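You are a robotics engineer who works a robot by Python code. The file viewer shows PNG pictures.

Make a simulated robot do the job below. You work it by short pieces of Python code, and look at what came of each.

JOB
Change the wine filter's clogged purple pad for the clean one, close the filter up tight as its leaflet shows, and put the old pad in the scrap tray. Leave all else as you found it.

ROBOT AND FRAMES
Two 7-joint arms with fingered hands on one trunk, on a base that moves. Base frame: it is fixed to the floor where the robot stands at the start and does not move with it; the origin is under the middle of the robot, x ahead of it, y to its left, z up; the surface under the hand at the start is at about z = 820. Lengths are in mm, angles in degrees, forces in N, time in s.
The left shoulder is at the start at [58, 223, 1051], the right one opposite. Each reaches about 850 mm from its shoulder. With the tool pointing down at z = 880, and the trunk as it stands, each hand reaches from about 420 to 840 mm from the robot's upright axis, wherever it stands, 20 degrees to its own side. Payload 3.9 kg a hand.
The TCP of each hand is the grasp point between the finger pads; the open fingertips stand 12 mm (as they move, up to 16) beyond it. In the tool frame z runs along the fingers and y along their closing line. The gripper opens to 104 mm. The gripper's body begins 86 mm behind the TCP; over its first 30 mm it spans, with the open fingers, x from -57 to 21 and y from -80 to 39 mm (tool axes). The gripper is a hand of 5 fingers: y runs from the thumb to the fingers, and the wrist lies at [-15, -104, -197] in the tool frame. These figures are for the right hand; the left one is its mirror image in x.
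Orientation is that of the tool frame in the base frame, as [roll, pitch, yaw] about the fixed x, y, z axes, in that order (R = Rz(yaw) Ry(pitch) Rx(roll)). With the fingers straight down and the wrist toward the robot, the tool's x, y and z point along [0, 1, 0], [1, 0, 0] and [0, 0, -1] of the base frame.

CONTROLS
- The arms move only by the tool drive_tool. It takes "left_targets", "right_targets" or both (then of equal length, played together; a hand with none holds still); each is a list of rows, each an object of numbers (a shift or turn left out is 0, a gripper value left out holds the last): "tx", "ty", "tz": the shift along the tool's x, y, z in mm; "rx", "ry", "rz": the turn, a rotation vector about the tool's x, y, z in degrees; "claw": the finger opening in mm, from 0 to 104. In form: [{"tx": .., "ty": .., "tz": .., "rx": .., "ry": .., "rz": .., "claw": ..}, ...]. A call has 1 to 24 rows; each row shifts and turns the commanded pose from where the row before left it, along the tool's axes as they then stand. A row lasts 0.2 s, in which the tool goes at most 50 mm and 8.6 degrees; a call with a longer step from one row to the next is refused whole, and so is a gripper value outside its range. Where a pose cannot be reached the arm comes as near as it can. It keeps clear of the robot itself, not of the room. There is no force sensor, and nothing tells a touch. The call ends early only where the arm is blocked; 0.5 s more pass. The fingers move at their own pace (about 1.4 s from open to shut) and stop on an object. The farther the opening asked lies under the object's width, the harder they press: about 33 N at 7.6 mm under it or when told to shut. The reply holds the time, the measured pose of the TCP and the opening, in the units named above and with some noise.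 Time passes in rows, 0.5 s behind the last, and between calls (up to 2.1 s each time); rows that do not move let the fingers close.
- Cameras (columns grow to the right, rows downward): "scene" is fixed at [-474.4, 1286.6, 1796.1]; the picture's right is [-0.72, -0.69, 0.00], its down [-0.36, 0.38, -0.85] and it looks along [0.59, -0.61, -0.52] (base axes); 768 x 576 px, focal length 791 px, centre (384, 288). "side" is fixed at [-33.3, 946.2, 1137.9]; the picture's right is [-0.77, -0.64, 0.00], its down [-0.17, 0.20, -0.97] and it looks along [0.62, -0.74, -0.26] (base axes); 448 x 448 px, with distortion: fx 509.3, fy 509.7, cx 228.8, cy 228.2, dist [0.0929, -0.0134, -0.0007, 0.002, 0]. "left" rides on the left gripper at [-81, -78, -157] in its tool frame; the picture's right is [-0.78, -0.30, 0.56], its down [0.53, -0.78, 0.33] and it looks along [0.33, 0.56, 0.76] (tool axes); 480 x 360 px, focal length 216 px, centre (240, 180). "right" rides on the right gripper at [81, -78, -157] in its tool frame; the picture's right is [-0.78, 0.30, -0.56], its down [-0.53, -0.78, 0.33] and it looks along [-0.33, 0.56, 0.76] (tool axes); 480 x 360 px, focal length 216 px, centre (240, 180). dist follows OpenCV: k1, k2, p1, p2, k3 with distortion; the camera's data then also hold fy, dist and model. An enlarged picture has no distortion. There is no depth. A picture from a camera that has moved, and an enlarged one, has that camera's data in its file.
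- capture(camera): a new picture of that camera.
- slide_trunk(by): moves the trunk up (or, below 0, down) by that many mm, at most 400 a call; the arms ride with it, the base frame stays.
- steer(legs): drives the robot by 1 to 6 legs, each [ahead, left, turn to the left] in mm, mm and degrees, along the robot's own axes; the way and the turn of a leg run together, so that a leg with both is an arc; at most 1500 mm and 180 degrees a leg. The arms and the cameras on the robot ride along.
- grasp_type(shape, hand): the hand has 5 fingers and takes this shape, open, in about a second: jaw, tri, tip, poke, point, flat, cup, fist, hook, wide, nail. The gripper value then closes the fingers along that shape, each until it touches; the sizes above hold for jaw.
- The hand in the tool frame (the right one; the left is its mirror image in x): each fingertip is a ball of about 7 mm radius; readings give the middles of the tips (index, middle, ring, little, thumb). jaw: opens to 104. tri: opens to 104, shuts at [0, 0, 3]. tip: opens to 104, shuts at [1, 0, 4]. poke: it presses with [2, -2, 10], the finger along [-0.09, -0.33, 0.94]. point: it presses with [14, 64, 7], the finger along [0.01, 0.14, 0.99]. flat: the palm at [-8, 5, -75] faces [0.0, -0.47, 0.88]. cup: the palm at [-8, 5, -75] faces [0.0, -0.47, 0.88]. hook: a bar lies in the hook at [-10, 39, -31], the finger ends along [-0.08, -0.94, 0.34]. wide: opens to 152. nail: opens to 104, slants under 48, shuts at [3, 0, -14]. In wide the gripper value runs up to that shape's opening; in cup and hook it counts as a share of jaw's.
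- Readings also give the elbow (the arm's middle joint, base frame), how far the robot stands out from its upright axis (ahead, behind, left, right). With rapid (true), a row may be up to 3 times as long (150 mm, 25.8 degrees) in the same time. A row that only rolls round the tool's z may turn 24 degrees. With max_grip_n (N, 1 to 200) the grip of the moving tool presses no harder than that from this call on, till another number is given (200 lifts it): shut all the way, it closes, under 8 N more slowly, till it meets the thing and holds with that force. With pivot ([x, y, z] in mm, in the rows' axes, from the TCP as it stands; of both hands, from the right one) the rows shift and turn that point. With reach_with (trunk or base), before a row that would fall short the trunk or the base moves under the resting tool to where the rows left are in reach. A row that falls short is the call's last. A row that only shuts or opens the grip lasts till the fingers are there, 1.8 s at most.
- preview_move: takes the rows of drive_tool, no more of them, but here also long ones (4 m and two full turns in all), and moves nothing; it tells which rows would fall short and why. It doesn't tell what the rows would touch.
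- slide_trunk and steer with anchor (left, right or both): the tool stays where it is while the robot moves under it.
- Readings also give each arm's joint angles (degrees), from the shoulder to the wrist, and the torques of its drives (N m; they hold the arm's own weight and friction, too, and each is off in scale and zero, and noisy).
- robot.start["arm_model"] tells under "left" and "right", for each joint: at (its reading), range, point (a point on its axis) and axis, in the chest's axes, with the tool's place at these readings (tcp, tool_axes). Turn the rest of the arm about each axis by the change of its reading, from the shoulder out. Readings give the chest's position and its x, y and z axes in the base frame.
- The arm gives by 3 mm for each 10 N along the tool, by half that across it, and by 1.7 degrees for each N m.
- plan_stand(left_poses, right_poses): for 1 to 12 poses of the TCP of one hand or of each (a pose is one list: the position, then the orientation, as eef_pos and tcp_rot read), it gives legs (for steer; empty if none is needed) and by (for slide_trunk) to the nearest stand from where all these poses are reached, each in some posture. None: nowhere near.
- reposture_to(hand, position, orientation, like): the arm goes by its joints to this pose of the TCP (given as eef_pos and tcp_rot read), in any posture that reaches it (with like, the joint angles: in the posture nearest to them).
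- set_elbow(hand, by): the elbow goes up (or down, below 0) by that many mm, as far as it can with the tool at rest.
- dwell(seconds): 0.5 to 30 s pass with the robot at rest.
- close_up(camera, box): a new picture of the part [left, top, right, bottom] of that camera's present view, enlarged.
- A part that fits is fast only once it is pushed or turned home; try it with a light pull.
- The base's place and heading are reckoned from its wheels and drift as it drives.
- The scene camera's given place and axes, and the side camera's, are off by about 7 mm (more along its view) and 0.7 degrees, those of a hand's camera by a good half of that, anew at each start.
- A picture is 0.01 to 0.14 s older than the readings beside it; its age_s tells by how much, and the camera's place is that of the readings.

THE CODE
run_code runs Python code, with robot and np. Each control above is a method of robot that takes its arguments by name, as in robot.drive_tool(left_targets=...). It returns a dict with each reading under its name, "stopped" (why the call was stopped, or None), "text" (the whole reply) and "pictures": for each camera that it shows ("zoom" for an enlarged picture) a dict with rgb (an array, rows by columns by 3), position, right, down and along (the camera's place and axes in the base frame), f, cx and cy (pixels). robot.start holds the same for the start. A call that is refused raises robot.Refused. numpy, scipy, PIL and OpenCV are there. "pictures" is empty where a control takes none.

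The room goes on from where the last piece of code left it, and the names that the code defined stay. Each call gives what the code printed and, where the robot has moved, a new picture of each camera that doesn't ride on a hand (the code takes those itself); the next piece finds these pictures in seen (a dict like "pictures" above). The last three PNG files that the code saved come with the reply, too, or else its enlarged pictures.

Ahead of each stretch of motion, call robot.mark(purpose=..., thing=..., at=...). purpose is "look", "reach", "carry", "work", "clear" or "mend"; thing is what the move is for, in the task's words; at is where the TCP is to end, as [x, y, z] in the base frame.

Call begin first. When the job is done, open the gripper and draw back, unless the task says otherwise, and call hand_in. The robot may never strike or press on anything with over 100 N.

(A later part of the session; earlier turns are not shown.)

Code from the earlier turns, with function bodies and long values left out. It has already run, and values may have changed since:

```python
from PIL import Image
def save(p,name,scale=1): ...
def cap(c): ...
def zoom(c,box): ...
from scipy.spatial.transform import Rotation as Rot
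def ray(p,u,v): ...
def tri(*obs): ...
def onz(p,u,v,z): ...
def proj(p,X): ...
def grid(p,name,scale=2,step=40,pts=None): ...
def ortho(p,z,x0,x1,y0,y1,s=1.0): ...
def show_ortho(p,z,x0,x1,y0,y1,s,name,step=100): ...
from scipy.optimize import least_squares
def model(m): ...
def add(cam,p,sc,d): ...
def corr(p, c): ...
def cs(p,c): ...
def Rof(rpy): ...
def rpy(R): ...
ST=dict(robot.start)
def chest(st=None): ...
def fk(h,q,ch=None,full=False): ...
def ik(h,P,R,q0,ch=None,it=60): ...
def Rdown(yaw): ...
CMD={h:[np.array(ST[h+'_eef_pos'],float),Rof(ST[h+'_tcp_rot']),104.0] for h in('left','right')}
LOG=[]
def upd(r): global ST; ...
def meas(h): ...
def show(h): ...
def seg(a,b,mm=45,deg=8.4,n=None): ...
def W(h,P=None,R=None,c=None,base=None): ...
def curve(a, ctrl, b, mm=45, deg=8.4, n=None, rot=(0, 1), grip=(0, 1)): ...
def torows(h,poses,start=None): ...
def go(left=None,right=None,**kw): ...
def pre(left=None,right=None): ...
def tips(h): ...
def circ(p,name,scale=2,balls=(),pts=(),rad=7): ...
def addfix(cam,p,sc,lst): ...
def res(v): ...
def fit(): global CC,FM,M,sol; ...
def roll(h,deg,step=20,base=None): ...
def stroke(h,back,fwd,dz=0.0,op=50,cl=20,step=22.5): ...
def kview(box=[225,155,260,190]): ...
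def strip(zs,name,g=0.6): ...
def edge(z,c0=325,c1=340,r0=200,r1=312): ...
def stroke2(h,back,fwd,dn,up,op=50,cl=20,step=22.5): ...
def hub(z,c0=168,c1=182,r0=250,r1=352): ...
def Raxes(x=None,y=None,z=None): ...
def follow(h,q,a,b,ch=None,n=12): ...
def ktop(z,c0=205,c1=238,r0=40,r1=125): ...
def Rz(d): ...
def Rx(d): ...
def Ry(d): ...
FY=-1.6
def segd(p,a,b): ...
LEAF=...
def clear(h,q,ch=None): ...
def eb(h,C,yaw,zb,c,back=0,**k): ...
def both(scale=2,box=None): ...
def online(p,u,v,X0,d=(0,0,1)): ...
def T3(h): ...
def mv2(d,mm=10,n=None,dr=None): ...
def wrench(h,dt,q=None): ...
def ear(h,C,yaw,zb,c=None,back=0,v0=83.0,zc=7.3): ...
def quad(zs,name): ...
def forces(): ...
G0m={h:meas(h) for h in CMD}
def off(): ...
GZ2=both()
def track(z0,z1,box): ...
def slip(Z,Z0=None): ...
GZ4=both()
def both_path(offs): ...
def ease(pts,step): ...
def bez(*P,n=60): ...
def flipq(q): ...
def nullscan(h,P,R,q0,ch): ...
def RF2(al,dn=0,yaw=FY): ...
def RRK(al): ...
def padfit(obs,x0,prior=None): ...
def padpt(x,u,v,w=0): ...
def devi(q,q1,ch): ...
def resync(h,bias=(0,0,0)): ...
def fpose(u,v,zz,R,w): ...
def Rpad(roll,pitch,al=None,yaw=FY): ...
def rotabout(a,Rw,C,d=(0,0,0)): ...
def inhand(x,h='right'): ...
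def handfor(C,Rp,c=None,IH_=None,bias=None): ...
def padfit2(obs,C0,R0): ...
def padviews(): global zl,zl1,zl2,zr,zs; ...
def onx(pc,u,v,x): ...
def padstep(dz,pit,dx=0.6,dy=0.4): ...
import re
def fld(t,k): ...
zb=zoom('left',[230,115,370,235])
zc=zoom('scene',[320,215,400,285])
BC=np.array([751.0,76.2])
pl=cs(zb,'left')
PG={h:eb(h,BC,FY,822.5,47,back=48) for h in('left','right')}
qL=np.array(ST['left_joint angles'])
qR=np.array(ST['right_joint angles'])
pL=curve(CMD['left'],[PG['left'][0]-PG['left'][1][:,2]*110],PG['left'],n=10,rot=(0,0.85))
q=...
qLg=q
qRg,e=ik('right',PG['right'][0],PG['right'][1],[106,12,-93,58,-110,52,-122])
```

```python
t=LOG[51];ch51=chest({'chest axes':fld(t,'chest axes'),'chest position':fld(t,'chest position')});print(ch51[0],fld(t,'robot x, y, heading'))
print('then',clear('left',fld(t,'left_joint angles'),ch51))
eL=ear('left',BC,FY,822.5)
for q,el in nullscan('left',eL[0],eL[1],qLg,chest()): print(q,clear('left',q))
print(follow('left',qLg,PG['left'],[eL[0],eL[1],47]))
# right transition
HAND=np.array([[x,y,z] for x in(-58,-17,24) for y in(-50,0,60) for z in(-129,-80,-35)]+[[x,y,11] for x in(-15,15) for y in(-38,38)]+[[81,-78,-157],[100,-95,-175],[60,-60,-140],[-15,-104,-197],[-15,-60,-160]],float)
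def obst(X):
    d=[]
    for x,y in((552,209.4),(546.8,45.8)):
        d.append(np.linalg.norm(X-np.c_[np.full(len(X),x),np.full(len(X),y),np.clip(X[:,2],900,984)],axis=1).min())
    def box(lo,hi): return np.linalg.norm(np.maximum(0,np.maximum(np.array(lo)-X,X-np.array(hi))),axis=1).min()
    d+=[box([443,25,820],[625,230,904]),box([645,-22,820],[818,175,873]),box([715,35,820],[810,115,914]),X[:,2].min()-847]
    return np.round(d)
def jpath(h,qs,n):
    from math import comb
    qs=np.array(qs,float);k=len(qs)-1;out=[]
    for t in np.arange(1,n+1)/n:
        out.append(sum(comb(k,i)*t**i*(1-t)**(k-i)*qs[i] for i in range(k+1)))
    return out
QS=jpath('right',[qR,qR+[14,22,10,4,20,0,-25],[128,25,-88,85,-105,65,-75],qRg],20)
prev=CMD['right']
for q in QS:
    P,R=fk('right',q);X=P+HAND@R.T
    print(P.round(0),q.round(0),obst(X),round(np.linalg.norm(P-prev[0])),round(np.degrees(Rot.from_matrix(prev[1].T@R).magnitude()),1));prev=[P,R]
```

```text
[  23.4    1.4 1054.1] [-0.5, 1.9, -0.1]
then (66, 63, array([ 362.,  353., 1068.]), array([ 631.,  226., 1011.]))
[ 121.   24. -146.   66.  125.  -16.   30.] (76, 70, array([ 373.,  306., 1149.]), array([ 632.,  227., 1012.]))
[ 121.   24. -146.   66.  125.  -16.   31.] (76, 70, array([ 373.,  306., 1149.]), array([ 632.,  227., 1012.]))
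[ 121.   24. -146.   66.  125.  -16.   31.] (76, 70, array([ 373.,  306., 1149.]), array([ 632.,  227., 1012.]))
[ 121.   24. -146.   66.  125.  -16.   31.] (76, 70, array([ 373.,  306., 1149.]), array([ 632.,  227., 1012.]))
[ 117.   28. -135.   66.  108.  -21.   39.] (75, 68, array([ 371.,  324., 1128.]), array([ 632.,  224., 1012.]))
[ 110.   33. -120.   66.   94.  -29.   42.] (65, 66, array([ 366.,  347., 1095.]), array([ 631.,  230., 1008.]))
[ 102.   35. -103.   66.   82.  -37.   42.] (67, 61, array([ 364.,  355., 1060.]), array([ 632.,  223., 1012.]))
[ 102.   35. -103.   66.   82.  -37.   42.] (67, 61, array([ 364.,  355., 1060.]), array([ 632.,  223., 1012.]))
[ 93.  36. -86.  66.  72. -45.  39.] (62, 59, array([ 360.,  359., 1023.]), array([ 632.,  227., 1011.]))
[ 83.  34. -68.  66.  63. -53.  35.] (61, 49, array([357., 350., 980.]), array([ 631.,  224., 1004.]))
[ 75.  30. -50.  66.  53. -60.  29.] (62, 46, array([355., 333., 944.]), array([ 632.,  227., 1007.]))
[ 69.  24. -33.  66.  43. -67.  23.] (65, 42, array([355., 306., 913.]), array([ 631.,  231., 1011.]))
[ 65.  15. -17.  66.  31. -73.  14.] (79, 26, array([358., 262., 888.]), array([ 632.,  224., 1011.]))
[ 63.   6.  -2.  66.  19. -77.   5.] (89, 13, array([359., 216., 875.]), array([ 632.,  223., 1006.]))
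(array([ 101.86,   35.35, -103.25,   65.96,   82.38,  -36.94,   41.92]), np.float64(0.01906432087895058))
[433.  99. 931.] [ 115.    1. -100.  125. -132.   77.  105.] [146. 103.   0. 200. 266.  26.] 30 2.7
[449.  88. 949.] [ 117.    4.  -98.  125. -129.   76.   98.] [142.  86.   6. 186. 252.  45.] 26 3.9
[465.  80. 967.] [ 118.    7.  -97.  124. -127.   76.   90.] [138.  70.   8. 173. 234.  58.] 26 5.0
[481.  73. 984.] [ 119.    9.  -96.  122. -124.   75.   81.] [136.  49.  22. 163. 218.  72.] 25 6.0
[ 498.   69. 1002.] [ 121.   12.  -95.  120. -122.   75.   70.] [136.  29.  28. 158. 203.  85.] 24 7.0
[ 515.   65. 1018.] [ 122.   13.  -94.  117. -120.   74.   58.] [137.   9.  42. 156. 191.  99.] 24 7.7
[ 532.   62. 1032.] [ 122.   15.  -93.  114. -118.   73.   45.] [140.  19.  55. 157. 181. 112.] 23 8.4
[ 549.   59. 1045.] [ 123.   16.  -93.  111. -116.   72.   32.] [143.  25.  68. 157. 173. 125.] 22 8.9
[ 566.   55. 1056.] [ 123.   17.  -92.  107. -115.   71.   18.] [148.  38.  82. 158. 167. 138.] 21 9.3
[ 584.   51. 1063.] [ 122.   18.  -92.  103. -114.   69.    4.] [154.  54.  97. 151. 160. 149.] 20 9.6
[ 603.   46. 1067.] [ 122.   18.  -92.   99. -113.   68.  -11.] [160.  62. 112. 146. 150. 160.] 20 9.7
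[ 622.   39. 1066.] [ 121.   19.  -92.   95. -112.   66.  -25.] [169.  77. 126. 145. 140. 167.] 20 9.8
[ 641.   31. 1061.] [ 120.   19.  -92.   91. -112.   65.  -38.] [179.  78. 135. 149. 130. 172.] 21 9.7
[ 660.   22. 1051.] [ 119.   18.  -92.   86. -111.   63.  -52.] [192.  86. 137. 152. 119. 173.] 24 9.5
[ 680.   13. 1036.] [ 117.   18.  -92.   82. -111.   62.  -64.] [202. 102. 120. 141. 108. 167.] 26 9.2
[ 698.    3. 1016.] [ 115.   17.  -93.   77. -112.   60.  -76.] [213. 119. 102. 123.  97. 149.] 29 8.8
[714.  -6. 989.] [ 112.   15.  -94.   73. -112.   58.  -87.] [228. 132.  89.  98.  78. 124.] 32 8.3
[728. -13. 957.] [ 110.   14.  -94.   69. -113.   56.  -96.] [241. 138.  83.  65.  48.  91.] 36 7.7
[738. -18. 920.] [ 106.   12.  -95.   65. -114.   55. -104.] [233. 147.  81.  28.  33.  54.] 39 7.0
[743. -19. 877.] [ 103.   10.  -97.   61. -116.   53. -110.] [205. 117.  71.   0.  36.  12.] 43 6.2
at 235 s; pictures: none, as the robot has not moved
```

```python
HAND=np.array([[x,y,z] for x in(-58,-30,0,24) for y in(-50,-15,20,60) for z in(-129,-100,-75,-50)]+[[x,y,z] for x in(-17,0,17) for y in(-40,-20,20,45) for z in(-25,-5,11)]+[[81,-78,-157],[100,-95,-175],[60,-60,-140],[-15,-104,-197],[-15,-60,-160]],float)
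QS=jpath('right',[qR,qR+[10,42,12,16,22,4,-25],[132,32,-86,88,-100,68,-80],qRg],20)
prev=CMD['right']
for q in QS:
    P,R=fk('right',q);X=P+HAND@R.T
    print(P.round(0),q.round(0),obst(X),round(np.linalg.norm(P-prev[0])),round(np.degrees(Rot.from_matrix(prev[1].T@R).magnitude()),1));prev=[P,R]
print(fk('right',qR)[0]-CMD['right'][0])
```

```text
[438.  82. 930.] [ 114.    4.  -99.  127. -132.   77.  105.] [153.  90.   0. 195. 259.  27.] 42 2.5
[457.  57. 948.] [ 116.    9.  -98.  128. -129.   77.   98.] [159.  68.   0. 177. 243.  46.] 36 3.4
[474.  37. 966.] [ 117.   14.  -96.  128. -126.   77.   90.] [167.  56.  15. 163. 226.  61.] 32 4.5
[491.  20. 984.] [ 118.   18.  -95.  127. -123.   77.   80.] [176.  52.  30. 152. 210.  75.] 29 5.6
[ 507.    8. 1001.] [ 119.   21.  -94.  125. -120.   77.   69.] [184.  46.  37. 146. 198.  88.] 27 6.7
[ 523.   -1. 1017.] [ 120.   24.  -93.  123. -118.   76.   57.] [192.  43.  59. 145. 189. 102.] 25 7.6
[ 539.   -8. 1032.] [ 121.   25.  -92.  120. -116.   75.   44.] [198.  51.  83. 148. 183. 116.] 23 8.4
[ 555.  -13. 1046.] [ 122.   27.  -91.  117. -114.   74.   30.] [204.  64. 104. 150. 179. 131.] 22 9.0
[ 571.  -16. 1058.] [ 122.   28.  -91.  113. -113.   73.   16.] [209.  80. 120. 152. 176. 146.] 20 9.5
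[ 588.  -19. 1067.] [ 122.   28.  -90.  109. -111.   72.    2.] [214.  94. 133. 156. 172. 160.] 19 9.9
[ 605.  -21. 1073.] [ 122.   28.  -90.  104. -110.   70.  -13.] [219. 103. 144. 161. 167. 173.] 18 10.1
[ 622.  -24. 1075.] [ 122.   27.  -90.  100. -109.   69.  -27.] [225. 107. 152. 166. 163. 184.] 18 10.1
[ 640.  -26. 1072.] [ 121.   26.  -90.   95. -109.   67.  -41.] [231. 110. 157. 168. 158. 191.] 19 10.0
[ 659.  -28. 1064.] [ 120.   25.  -91.   90. -109.   65.  -54.] [237. 115. 152. 164. 151. 188.] 21 9.8
[ 679.  -30. 1050.] [ 118.   23.  -91.   85. -109.   63.  -66.] [239. 122. 138. 155. 140. 178.] 24 9.5
[ 697.  -32. 1029.] [ 116.   21.  -92.   80. -110.   61.  -78.] [243. 133. 122. 138. 124. 161.] 28 9.1
[ 714.  -32. 1002.] [ 114.   19.  -93.   75. -111.   59.  -88.] [248. 144. 107. 110.  98. 136.] 32 8.6
[729. -31. 967.] [ 111.   16.  -94.   70. -112.   57.  -97.] [255. 150.  94.  75.  65. 101.] 38 7.9
[739. -26. 925.] [ 107.   13.  -95.   65. -114.   55. -104.] [243. 151.  83.  35.  39.  59.] 43 7.2
[743. -19. 877.] [ 103.   10.  -97.   61. -116.   53. -110.] [205. 117.  74.   0.  34.  11.] 49 6.4
[-3.23 -0.03  5.49]
at 235 s; pictures: none, as the robot has not moved
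```

```python
N=400
QS=[qR]+jpath('right',[qR,qR+[10,42,12,16,22,4,-25],[132,32,-86,88,-100,68,-80],qRg],N)
d0=CMD['right'][0]-fk('right',qR)[0];dR=Rot.from_matrix(CMD['right'][1]@fk('right',qR)[1].T).as_rotvec()
dense=[]
for i,q in enumerate(QS):
    t=i/N;P,R=fk('right',q)
    bump=(1-np.exp(-t/0.035))*max(0,1-t/0.5)
    dense.append([P+d0*(1-t)+bump*np.array([-16,0,30]),Rot.from_rotvec(dR*(1-t)).as_matrix()@R,18+(47-18)*min(1,max(0,(t-0.4)/0.4))])
def resample(dense,mm,deg,n=None):
    c=[0]
    for a,b in zip(dense[:-1],dense[1:]): c.append(c[-1]+np.hypot(np.linalg.norm(b[0]-a[0])/mm,np.degrees(Rot.from_matrix(a[1].T@b[1]).magnitude())/deg))
    c=np.array(c);n=n or int(np.ceil(c[-1]))
    return [dense[int(np.argmin(abs(c-c[-1]*k/n)))] for k in range(1,n+1)]
pR=resample(dense,55,9.2,22)
prev=CMD['right']
for P,R,c in pR:
    X=P+HAND@R.T
    print(P.round(0),obst(X),round(np.linalg.norm(P-prev[0])),round(np.degrees(Rot.from_matrix(prev[1].T@R).magnitude()),1));prev=[P,R]
pL=[W('left')]*10+curve(CMD['left'],[PG['left'][0]-PG['left'][1][:,2]*110],PG['left'],n=12,rot=(0,0.85))
pre(left=pL,right=pR)
```

```text
[429.  84. 945.] [158.  99.   2. 205. 270.  41.] 48 2.6
[451.  53. 969.] [167.  76.  19. 187. 250.  68.] 45 4.3
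[473.  30. 988.] [176.  63.  37. 171. 228.  82.] 37 5.8
[ 494.   13. 1005.] [185.  54.  44. 160. 212.  94.] 31 7.1
[ 511.    3. 1019.] [192.  48.  56. 155. 200. 105.] 25 7.2
[ 529.   -5. 1032.] [198.  50.  77. 154. 191. 117.] 23 8.1
[ 544.  -10. 1043.] [202.  58.  97. 154. 185. 127.] 20 7.9
[ 559.  -14. 1052.] [206.  69. 111. 152. 180. 137.] 18 7.8
[ 574.  -17. 1059.] [209.  82. 122. 152. 175. 148.] 17 8.2
[ 589.  -19. 1064.] [213.  92. 131. 153. 169. 157.] 16 8.4
[ 603.  -21. 1070.] [217.  99. 140. 158. 166. 168.] 14 8.0
[ 617.  -23. 1072.] [222. 104. 147. 162. 162. 178.] 15 8.6
[ 632.  -25. 1072.] [227. 107. 154. 165. 159. 186.] 14 8.1
[ 646.  -27. 1069.] [232. 111. 155. 166. 154. 189.] 15 8.0
[ 662.  -29. 1061.] [238. 115. 149. 162. 149. 185.] 18 8.3
[ 678.  -30. 1049.] [239. 122. 138. 154. 139. 177.] 20 8.1
[ 694.  -32. 1033.] [242. 130. 125. 141. 127. 164.] 23 7.8
[ 709.  -32. 1011.] [246. 141. 112. 120. 106. 146.] 26 7.4
[722. -32. 985.] [252. 150. 101.  93.  81. 118.] 30 7.0
[733. -29. 953.] [257. 150.  89.  61.  53.  86.] 34 6.5
[740. -25. 916.] [235. 148.  83.  26.  38.  50.] 38 6.0
[743. -19. 877.] [205. 117.  74.   0.  34.  11.] 40 5.0
every row is in reach
left fingertips at the last pose, as now bent (base frame): [[779.0, 165.0, 882.0], [780.0, 181.0, 878.0], [737.0, 212.0, 927.0], [734.0, 225.0, 930.0], [717.0, 172.0, 875.0]]
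right fingertips at the last pose, as now bent (base frame): [[759.0, -7.0, 881.0], [759.0, -24.0, 876.0], [730.0, -54.0, 930.0], [728.0, -66.0, 931.0], [726.0, -15.0, 877.0]]
at 235 s; pictures: scene, side
```

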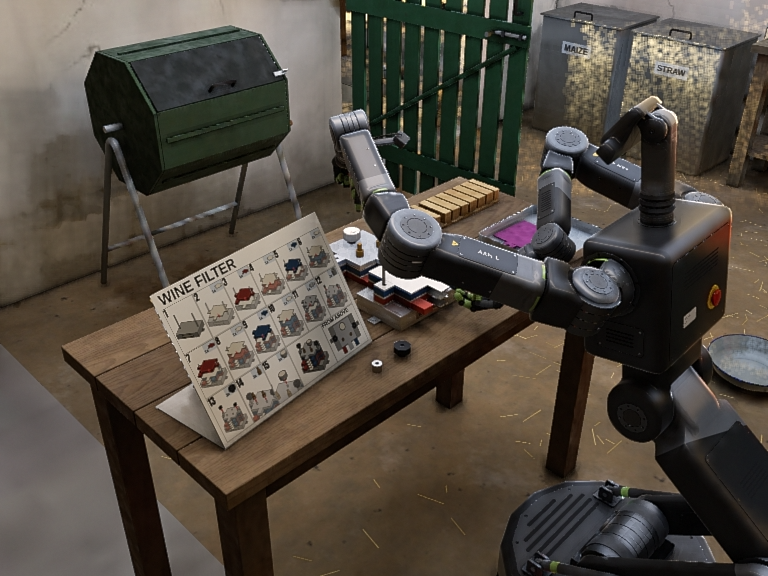

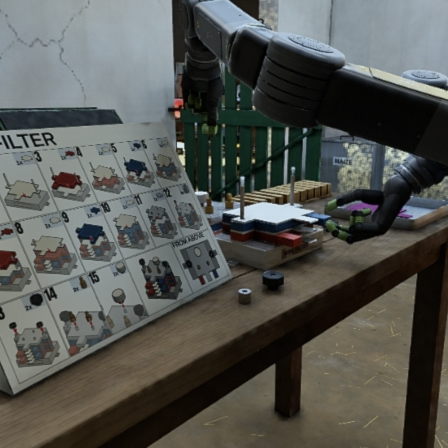

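```python
BC=np.array([751.3,77.0])
PG2={h:eb(h,BC,FY,822.5,47,back=56) for h in('left','right')}
for h in PG2: PG2[h][0]=PG2[h][0]+[4,0,0]
dd=PG2['right'][0]-pR[-1][0]
for i in range(1,7): pR[-i]=[pR[-i][0]+dd*(1-(i-1)/6),pR[-i][1],pR[-i][2]]
for i in range(1,len(pR)):
    an=np.degrees(Rot.from_matrix(pR[i-1][1].T@pR[i][1]).magnitude())
    if an>8.5: pR[i]=[pR[i][0],pR[i-1][1]@Rot.from_rotvec(Rot.from_matrix(pR[i-1][1].T@pR[i][1]).as_rotvec()*8.5/an).as_matrix(),pR[i][2]]
pL=[W('left')]*10+curve(CMD['left'],[PG2['left'][0]-PG2['left'][1][:,2]*110],PG2['left'],n=12,rot=(0,0.85))
robot.mark(purpose='reach',thing='upper plates of the filter',at=[float(v) for v in ear('right',BC,FY,822.5)[0]])
go(left=pL,right=pR)
print(clear('left',ST['left_joint angles']))
def bundlepts(C,yaw,zs=(820,836.2,872.5)):
    return [np.r_[C,0]+Rz(yaw)@np.array([u,v,z]) for z in zs for u in(-15.5,15.5) for v in(-97.2,-65.3,65.3,97.2)]+[np.r_[C,0]+Rz(yaw)@np.array([0,v,zs[-1]]) for v in(-81.7,81.7)]
Z=both()
ims=[np.asarray(circ(cs(z,h),None,1.6,[tips(h)[i] for i in(0,1,4)],bundlepts(BC,FY))) for z,h in zip(Z,('left','right'))]
Image.fromarray(np.hstack(ims)).save('a.png')
```

```text
left t 239.7 pos [749.9 175.8 890. ] rpy [174.3, 15.3, 88.8] err [-3.43  0.9   4.1 ] [-0.3  -0.19  0.45] w 47.3 q [106.7, 38.7, -99.7, 69.1, 84.1, -43.5, 40.1]
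right t 239.7 pos [745.9 -15.4 889. ] rpy [174.6, -14.6, 88.9] err [-0.53  4.88  4.6 ] [-0.4   0.11  0.53] w 45.2 q [113.2, 7.2, -113.4, 60.4, -100.9, 44.8, -107.8]
(68, 105, array([ 352.,  372., 1080.]), array([ 625.,  240., 1067.]))
at 240 s; pictures: scene, side, a.png
```

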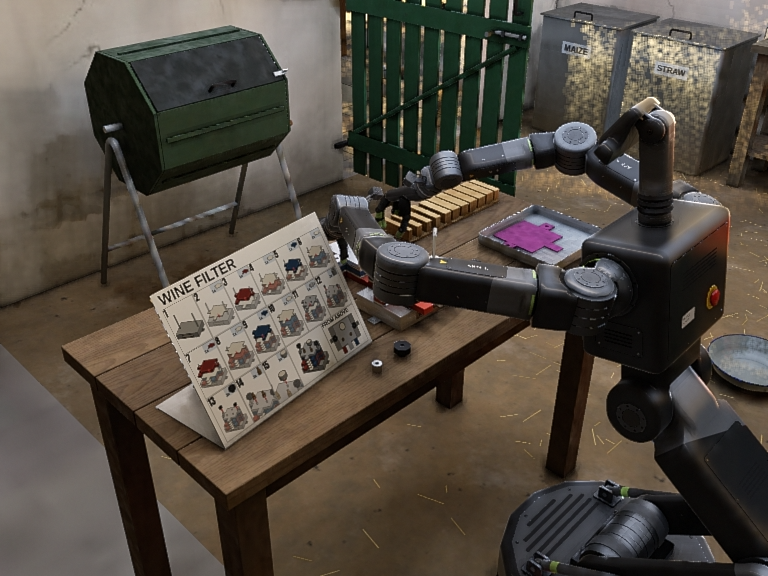

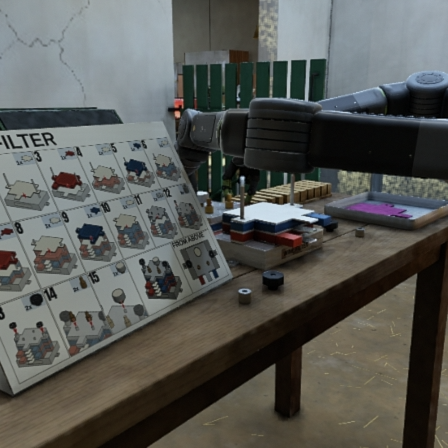

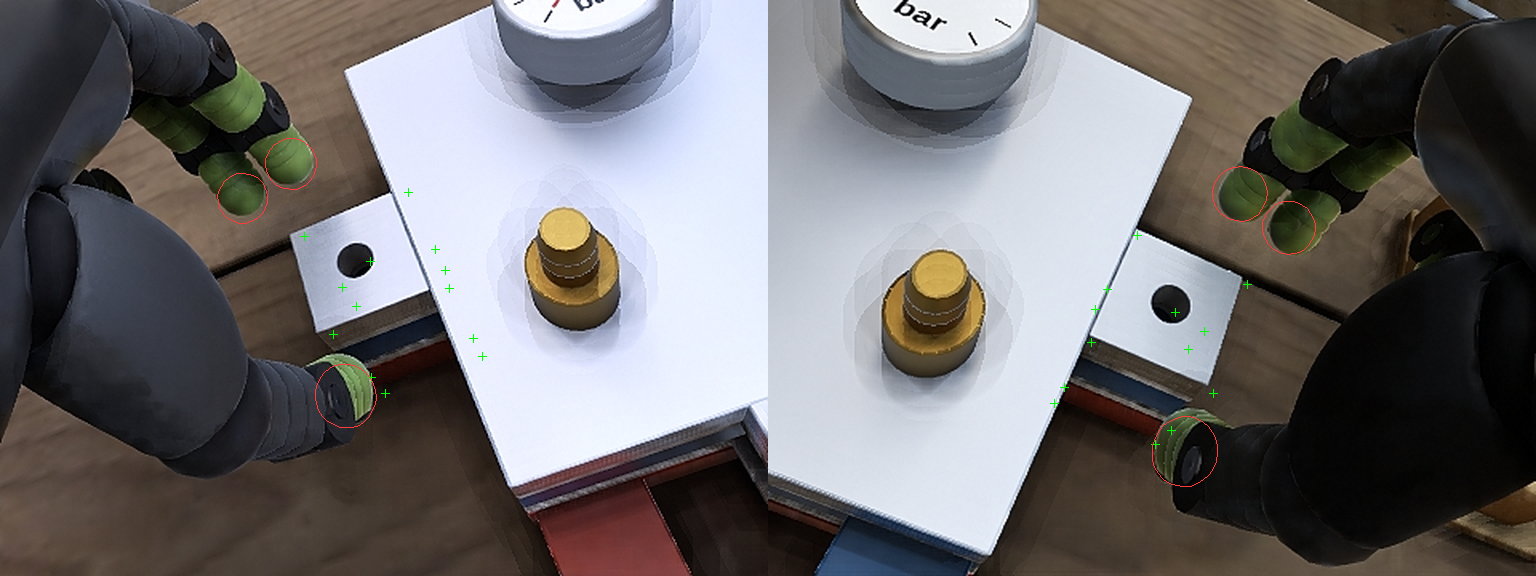

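```python
a=cs(Z[0],'left');b=cs(Z[1],'right')
for zt in(872.0,873.5):
    hl=onz(a,356/1.6,260/1.6,zt);hr=onz(b,403/1.6,303/1.6,zt);print(zt,hl,hr,np.linalg.norm(hl-hr),np.degrees(np.arctan2(-(hl-hr)[0],(hl-hr)[1])))
    print(' L ear',[onz(a,u/1.6,v/1.6,zt)[:2].round(1) for u,v in((290,235),(317,331),(391,193),(430,289),(345,71),(511,486))])
    print(' R ear',[onz(b,(u-768)/1.6,v/1.6,zt)[:2].round(1) for u,v in((1244,276),(1210,382),(1138,228),(1089,333),(1192,97),(991,553))])
print(meas('left')[0],meas('right')[0])
print(ST['left_fingertips'],ST['right_fingertips'])
quad([GZ2,GZ4],'b.png')
```

```text
872.0 [756.2 162.3 872. ] [751.14  -2.81 872.  ] 165.1849977150051 -1.755288484476949
 L ear [array([772.3, 177.6]), array([741.5, 178.6]), array([771.3, 146.3]), array([739.9, 147.1]), array([820.8, 143.9]), array([690.4, 148.3])]
 R ear [array([766.4, -19.2]), array([735.6, -18.2]), array([767.5,  11.9]), array([736. ,  13.5]), array([816.5,  11.4]), array([686.9,  15.1])]
873.5 [755.35 162.13 873.5 ] [750.41  -2.59 873.5 ] 164.7868665019414 -1.719792310634164
 L ear [array([771.3, 177.3]), array([740.8, 178.3]), array([770.3, 146.2]), array([739.2, 147.1]), array([819.4, 143.8]), array([690. , 148.2])]
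 R ear [array([765.6, -18.8]), array([735. , -17.8]), array([766.6,  12. ]), array([735.4,  13.6]), array([815.2,  11.5]), array([686.7,  15.2])]
[749.9 175.8 890. ] [745.9 -15.4 889. ]
[[-7.9, 30.6, 3.8], [9.8, 30.2, 4.0], [24.7, -7.1, -55.4], [38.1, -8.8, -61.8], [-0.5, -32.4, 2.9]] [[8.2, 31.3, 3.6], [-8.7, 31.2, 4.1], [-25.2, -7.1, -56.3], [-36.9, -7.7, -61.8], [-0.9, -31.6, 2.4]]
at 240 s; pictures: b.png
```

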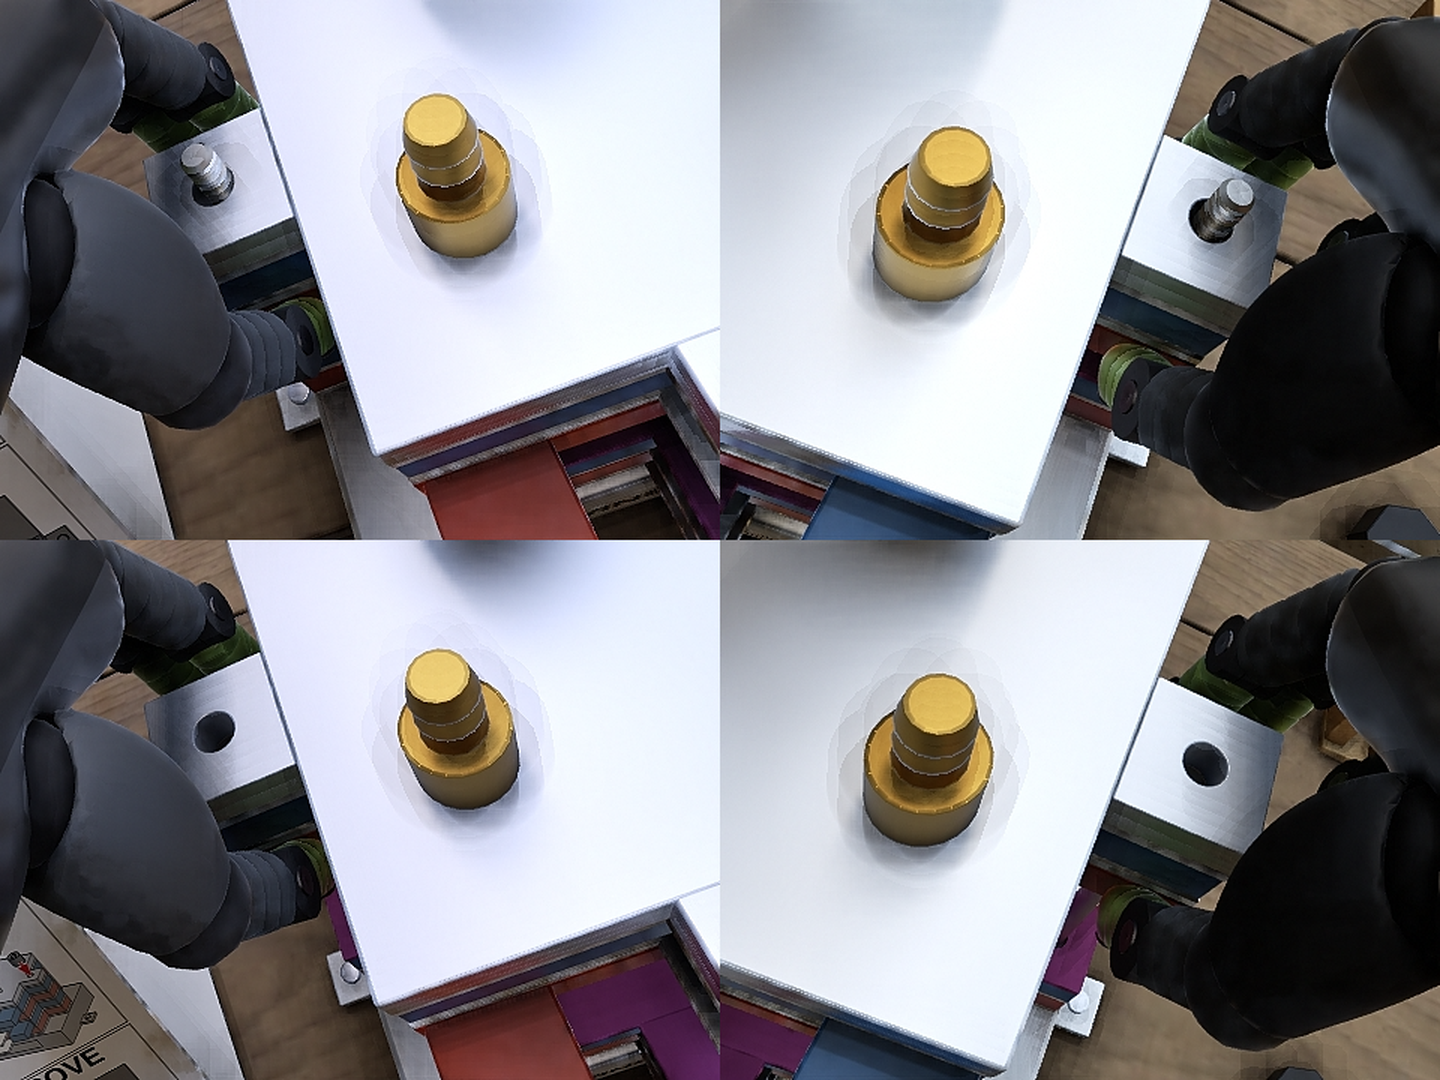

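```python
def avg(n=5):
    A={h:[] for h in('left','right')}
    for i in range(n):
        r=robot.capture(camera='side')
        if 'left_eef_pos' not in r: return None
        for h in A: A[h].append(r[h+'_eef_pos'])
    return {h:np.mean(A[h],0) for h in A},{h:np.std(A[h],0) for h in A}
print(avg())
BC=np.array([752.9,79.7]);BY=-1.7
bias={h:meas(h)[0]-CMD[h][0] for h in CMD}
P={}
for h in CMD:
    e=ear(h,BC,BY,822.6,47);e[0]=e[0]-bias[h]
    m=ear(h,BC,BY,822.6,47,back=38);m[0]=m[0]-bias[h]+[3,0,0]
    m2=ear(h,BC,BY,822.6,47,back=18);m2[0]=m2[0]-bias[h]+[1.2,0,0]
    m3=ear(h,BC,BY,822.6,47,back=6);m3[0]=m3[0]-bias[h]+[.4,0,0]
    e1=ear(h,BC,BY,822.6,47,back=1.5);e1[0]=e1[0]-bias[h]
    P[h]=[m,m2,m3,e1];print(h,e[0]+bias[h])
robot.mark(purpose='reach',thing='upper plates of the filter',at=[float(v) for v in ear('right',BC,BY,822.6)[0]])
go(left=P['left'],right=P['right'])
print(clear('left',ST['left_joint angles']),[np.round(tips(h),1)[[0,1,4]] for h in CMD])
Z=both();quad([Z,GZ2],'a.png')
print({h:meas(h)[0]-ear(h,BC,BY,822.6)[0] for h in CMD})
```

```text
None
left [755.04 163.63 833.46]
right [750.05  -4.21 833.46]
left t 241.0 pos [755.3 163.7 835.8] rpy [174.3, 15.1, 88.8] err [-3.03  0.58  5.  ] [-0.1  -0.19  0.55] w 47.3 q [101.4, 36.0, -101.5, 66.4, 80.9, -37.8, 42.4]
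right t 241.0 pos [750.5  -6.5 835.2] rpy [174.7, -14.7, 88.8] err [0.07 2.97 4.9 ] [-0.3   0.2   0.55] w 45.1 q [107.4, 4.2, -115.5, 56.1, -104.9, 40.8, -105.0]
(64, 65, array([ 360.,  359., 1059.]), array([ 630.,  228., 1014.])) [array([[786. , 155.2, 837.1],
       [785.9, 172.3, 832.3],
       [723.3, 162.3, 830. ]]), array([[782.2,   0.9, 836.6],
       [781.8, -15.3, 831.8],
       [719.4,  -3.5, 829.3]])]
{'left': array([0.26, 0.07, 2.34]), 'right': array([ 0.45, -2.29,  1.74])}
at 241 s; pictures: scene, side, a.png
```

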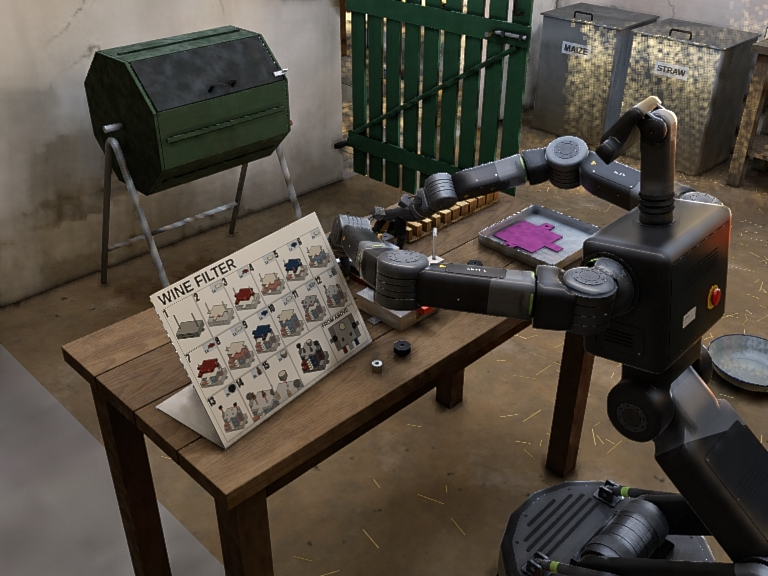

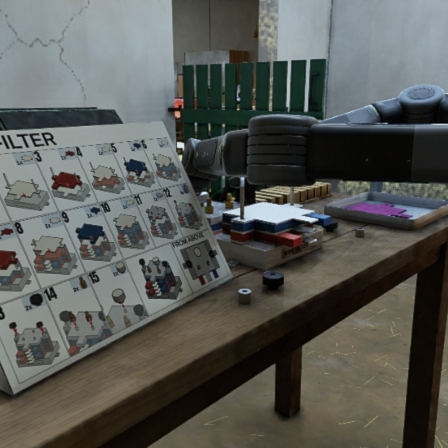

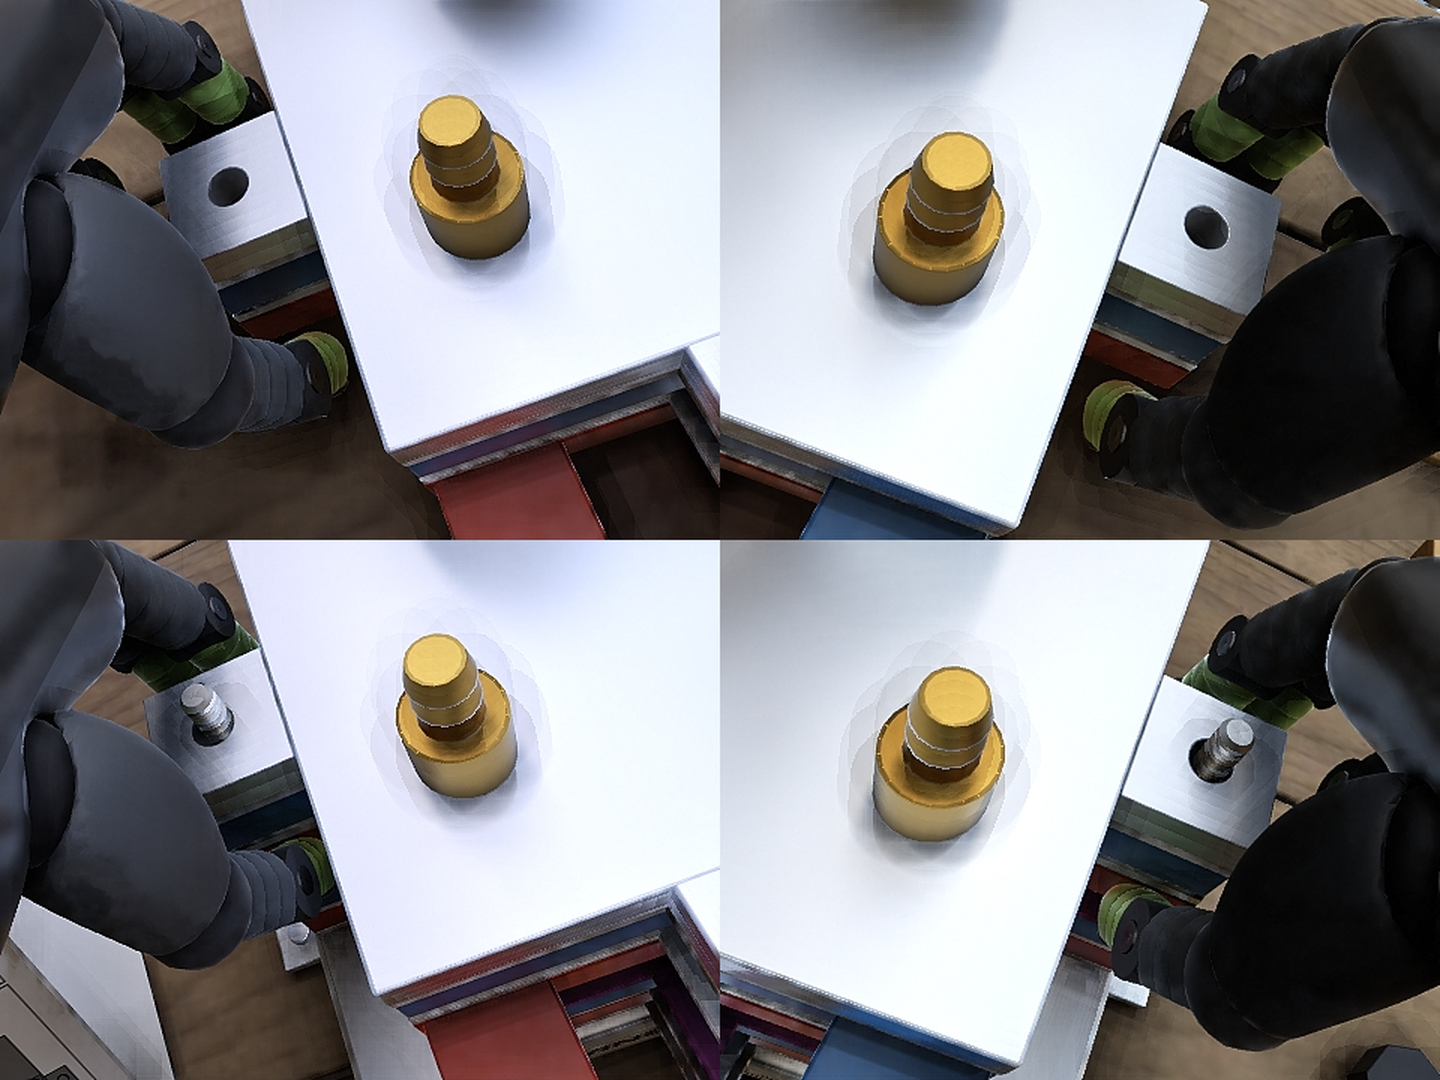

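```python
def relfit(z,h,feat,C0):
    p=cs(z,h)
    def f(x):
        r=[]
        for X,uv in feat:
            Xw=x[:3]+Rz(x[3])@np.array(X);r+=list(proj(p,Xw)-np.array(uv)/1.5)
        return np.array(r)
    s=least_squares(f,np.r_[C0,-1.6]);return s.x,np.std(s.fun)
FL=[(0,81.7,52.5),(-65.3,65.3,52.5),(15.5,65.3,52.5),(-15.5,65.3,52.5),(-65.3,13.5,52.5)]
FR=[(0,-81.7,52.5),(-65.3,-65.3,52.5),(15.5,-65.3,52.5),(-15.5,-65.3,52.5)]
for nm,z,h,F,uv,C0,tcp in(('Lnow',Z[0],'left',FL,[(228,186),(385,452),(272,110),(305,217),(683,347)],[753,80,820],meas('left')[0]),
   ('Lref',GZ2[0],'left',FL,[(213,187),(374,456),(259,109),(292,217),(675,343)],[549,127,904],G0m['left'][0]),
   ('Rnow',Z[1],'right',FR,[(486,227),(297,527),(442,143),(398,258)],[753,80,820],meas('right')[0]),
   ('Rref',GZ2[1],'right',FR,[(492,221),(300,524),(444,137),(401,254)],[549,127,904],G0m['right'][0])):
    x,e=relfit(z,h,list(zip(F,uv)),C0);print(nm,x,round(e,2),'TCP in bundle',Rz(-x[3])@(tcp-x[:3]))
```

```text
Lnow [753.85  80.3  817.72  -2.01] 1.11 TCP in bundle [-1.47 83.4  18.08]
Lref [549.63 130.2  919.47  -1.46] 0.91 TCP in bundle [-0.5  81.11 -5.37]
Rnow [751.55  78.45 816.88  -2.02] 0.89 TCP in bundle [  1.94 -84.93  18.32]
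Rref [549.67 128.97 917.23  -1.91] 0.61 TCP in bundle [  0.66 -85.    -2.23]
at 241 s; pictures: none, as the robot has not moved
```

```python
def tcpof(z,h):
    R=ear(h,BC,FY,820)[1];return z['position']-R@np.array([-81 if h=='left' else 81,-78,-157.])
for nm,z,h,F,uv,C0 in(('Lnow',Z[0],'left',FL,[(228,186),(385,452),(272,110),(305,217),(683,347)],[753,80,820]),
   ('Lref',GZ2[0],'left',FL,[(213,187),(374,456),(259,109),(292,217),(675,343)],[549,127,904]),
   ('Rnow',Z[1],'right',FR,[(486,227),(297,527),(442,143),(398,258)],[753,80,820]),
   ('Rref',GZ2[1],'right',FR,[(492,221),(300,524),(444,137),(401,254)],[549,127,904])):
    x,e=relfit(z,h,list(zip(F,uv)),C0);t=tcpof(z,h);print(nm,t,'TCP in bundle',Rz(-x[3])@(t-x[:3]), 'hole',x[:3]+Rz(x[3])@np.array(F[0])-t)
```

```text
Lnow [756.36 161.82 834.4 ] TCP in bundle [-0.34 81.56 16.68] hole [ 0.35  0.12 35.82]
Lref [552.26 209.42 933.1 ] TCP in bundle [ 0.61 79.26 13.63] hole [-0.55  2.45 38.87]
Rnow [748.64  -5.7  835.8 ] TCP in bundle [  0.06 -84.2   18.92] hole [ 0.03  2.5  33.58]
Rref [547.04  43.6  934.4 ] TCP in bundle [  0.21 -85.41  17.18] hole [-0.09  3.72 35.32]
at 241 s; pictures: none, as the robot has not moved
```

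```python
l=W('left',CMD['left'][0]+[0,-1.5,-2.6]);r=W('right',CMD['right'][0]+[0,0.4,-2.1])
go(left=[l,l,W('left',c=15,base=l)],right=[r,r,W('right',c=15,base=r)],max_grip_n=20)
print([np.round(tips(h),1)[[0,1,4]] for h in CMD])
HZ0=both();quad([HZ0,GZ2],'a.png')
H0={h:list(CMD[h]) for h in CMD};H0m={h:meas(h) for h in CMD}
TQ1={h:np.array(ST[h+'_joint torques']) for h in CMD}
```

```text
left t 243.1 pos [754.5 160.8 835. ] rpy [174.3, 15.2, 88.6] err [-3.83 -0.82  6.8 ] [-0.21 -0.19  0.35] w 27.5 q [101.1, 35.6, -101.4, 66.0, 81.1, -37.8, 42.2]
right t 243.1 pos [749.7  -6.1 834. ] rpy [174.9, -14.5, 88.8] err [-0.73  2.97  5.8 ] [-0.49  0.4   0.6 ] w 26.9 q [107.1, 3.9, -115.4, 55.7, -104.7, 40.8, -105.3]
[array([[773.7, 151.4, 836.4],
       [775.7, 168.7, 831.1],
       [732.8, 159.5, 830.3]]), array([[769.1,   2.3, 834.4],
       [769. , -14.1, 829.1],
       [728.1,  -4.3, 829.6]])]
at 243 s; pictures: scene, side, a.png
```

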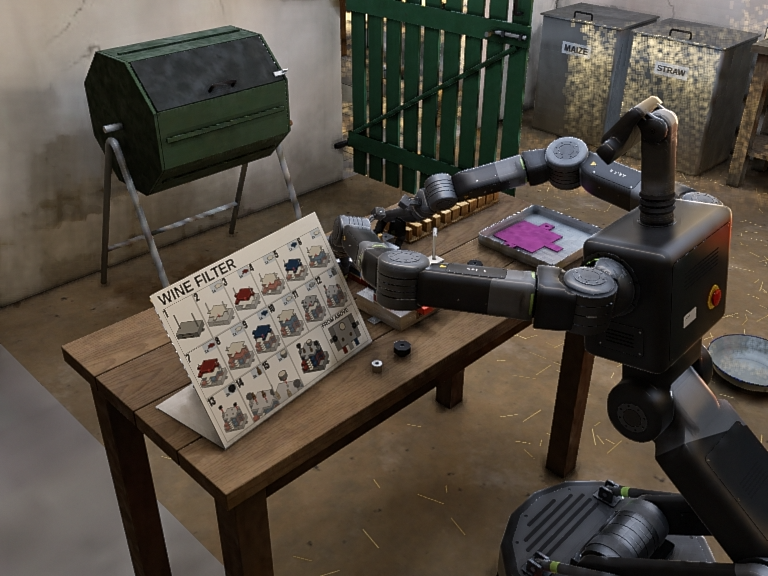

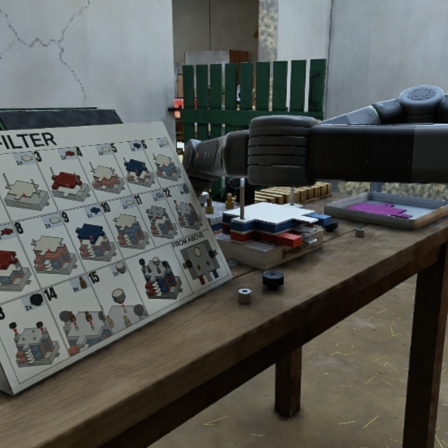

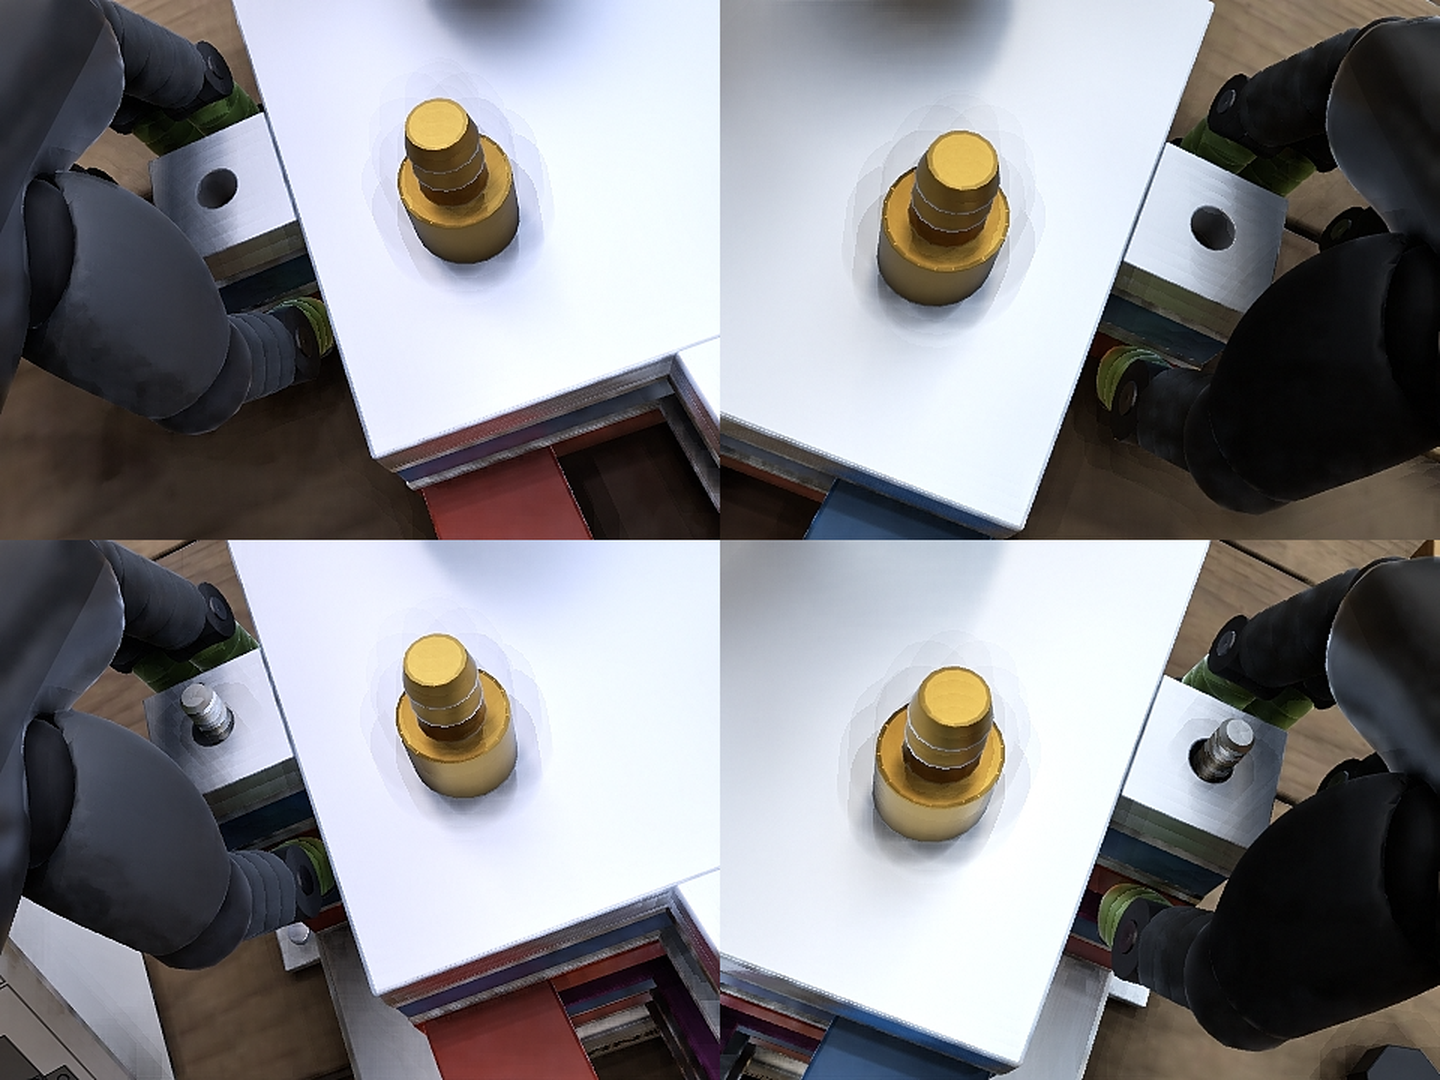

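```python
robot.mark(purpose='carry',thing='upper plates of the filter',at=[547.5,44.0,917.0])
def offs(): return {h:(meas(h)[0]-H0m[h][0]).round(1) for h in H0m}
P=both_path([[0,0,d] for d in(4,10,18,26,30)])
go(**P)
print(offs())
HZ1=both();quad([HZ1,HZ0],'a.png');slip(HZ1,HZ0)
zs=zoom('side',[175,160,275,260]);save(zs,'b.png',2)
```

```text
left t 244.4 pos [757.2 162.2 859.6] rpy [174.2, 15.2, 88.6] err [-1.13  0.58  1.4 ] [-0.21 -0.28  0.38] w 24.5 q [103.4, 36.3, -100.0, 67.2, 81.6, -40.7, 41.8]
right t 244.4 pos [750.   -5.1 862. ] rpy [174.6, -14.6, 88.7] err [-0.43  3.97  3.8 ] [-0.4   0.11  0.43] w 24.0 q [110.0, 4.9, -114.1, 57.6, -103.2, 43.1, -106.2]
{'left': array([ 2.7,  1.4, 24.6]), 'right': array([ 0.3,  1. , 28. ])}
slip px L (2.1, 6.3, 0.97) R (-7.1, 6.1, 0.96)
at 244 s; pictures: scene, side, a.png, b.png
```

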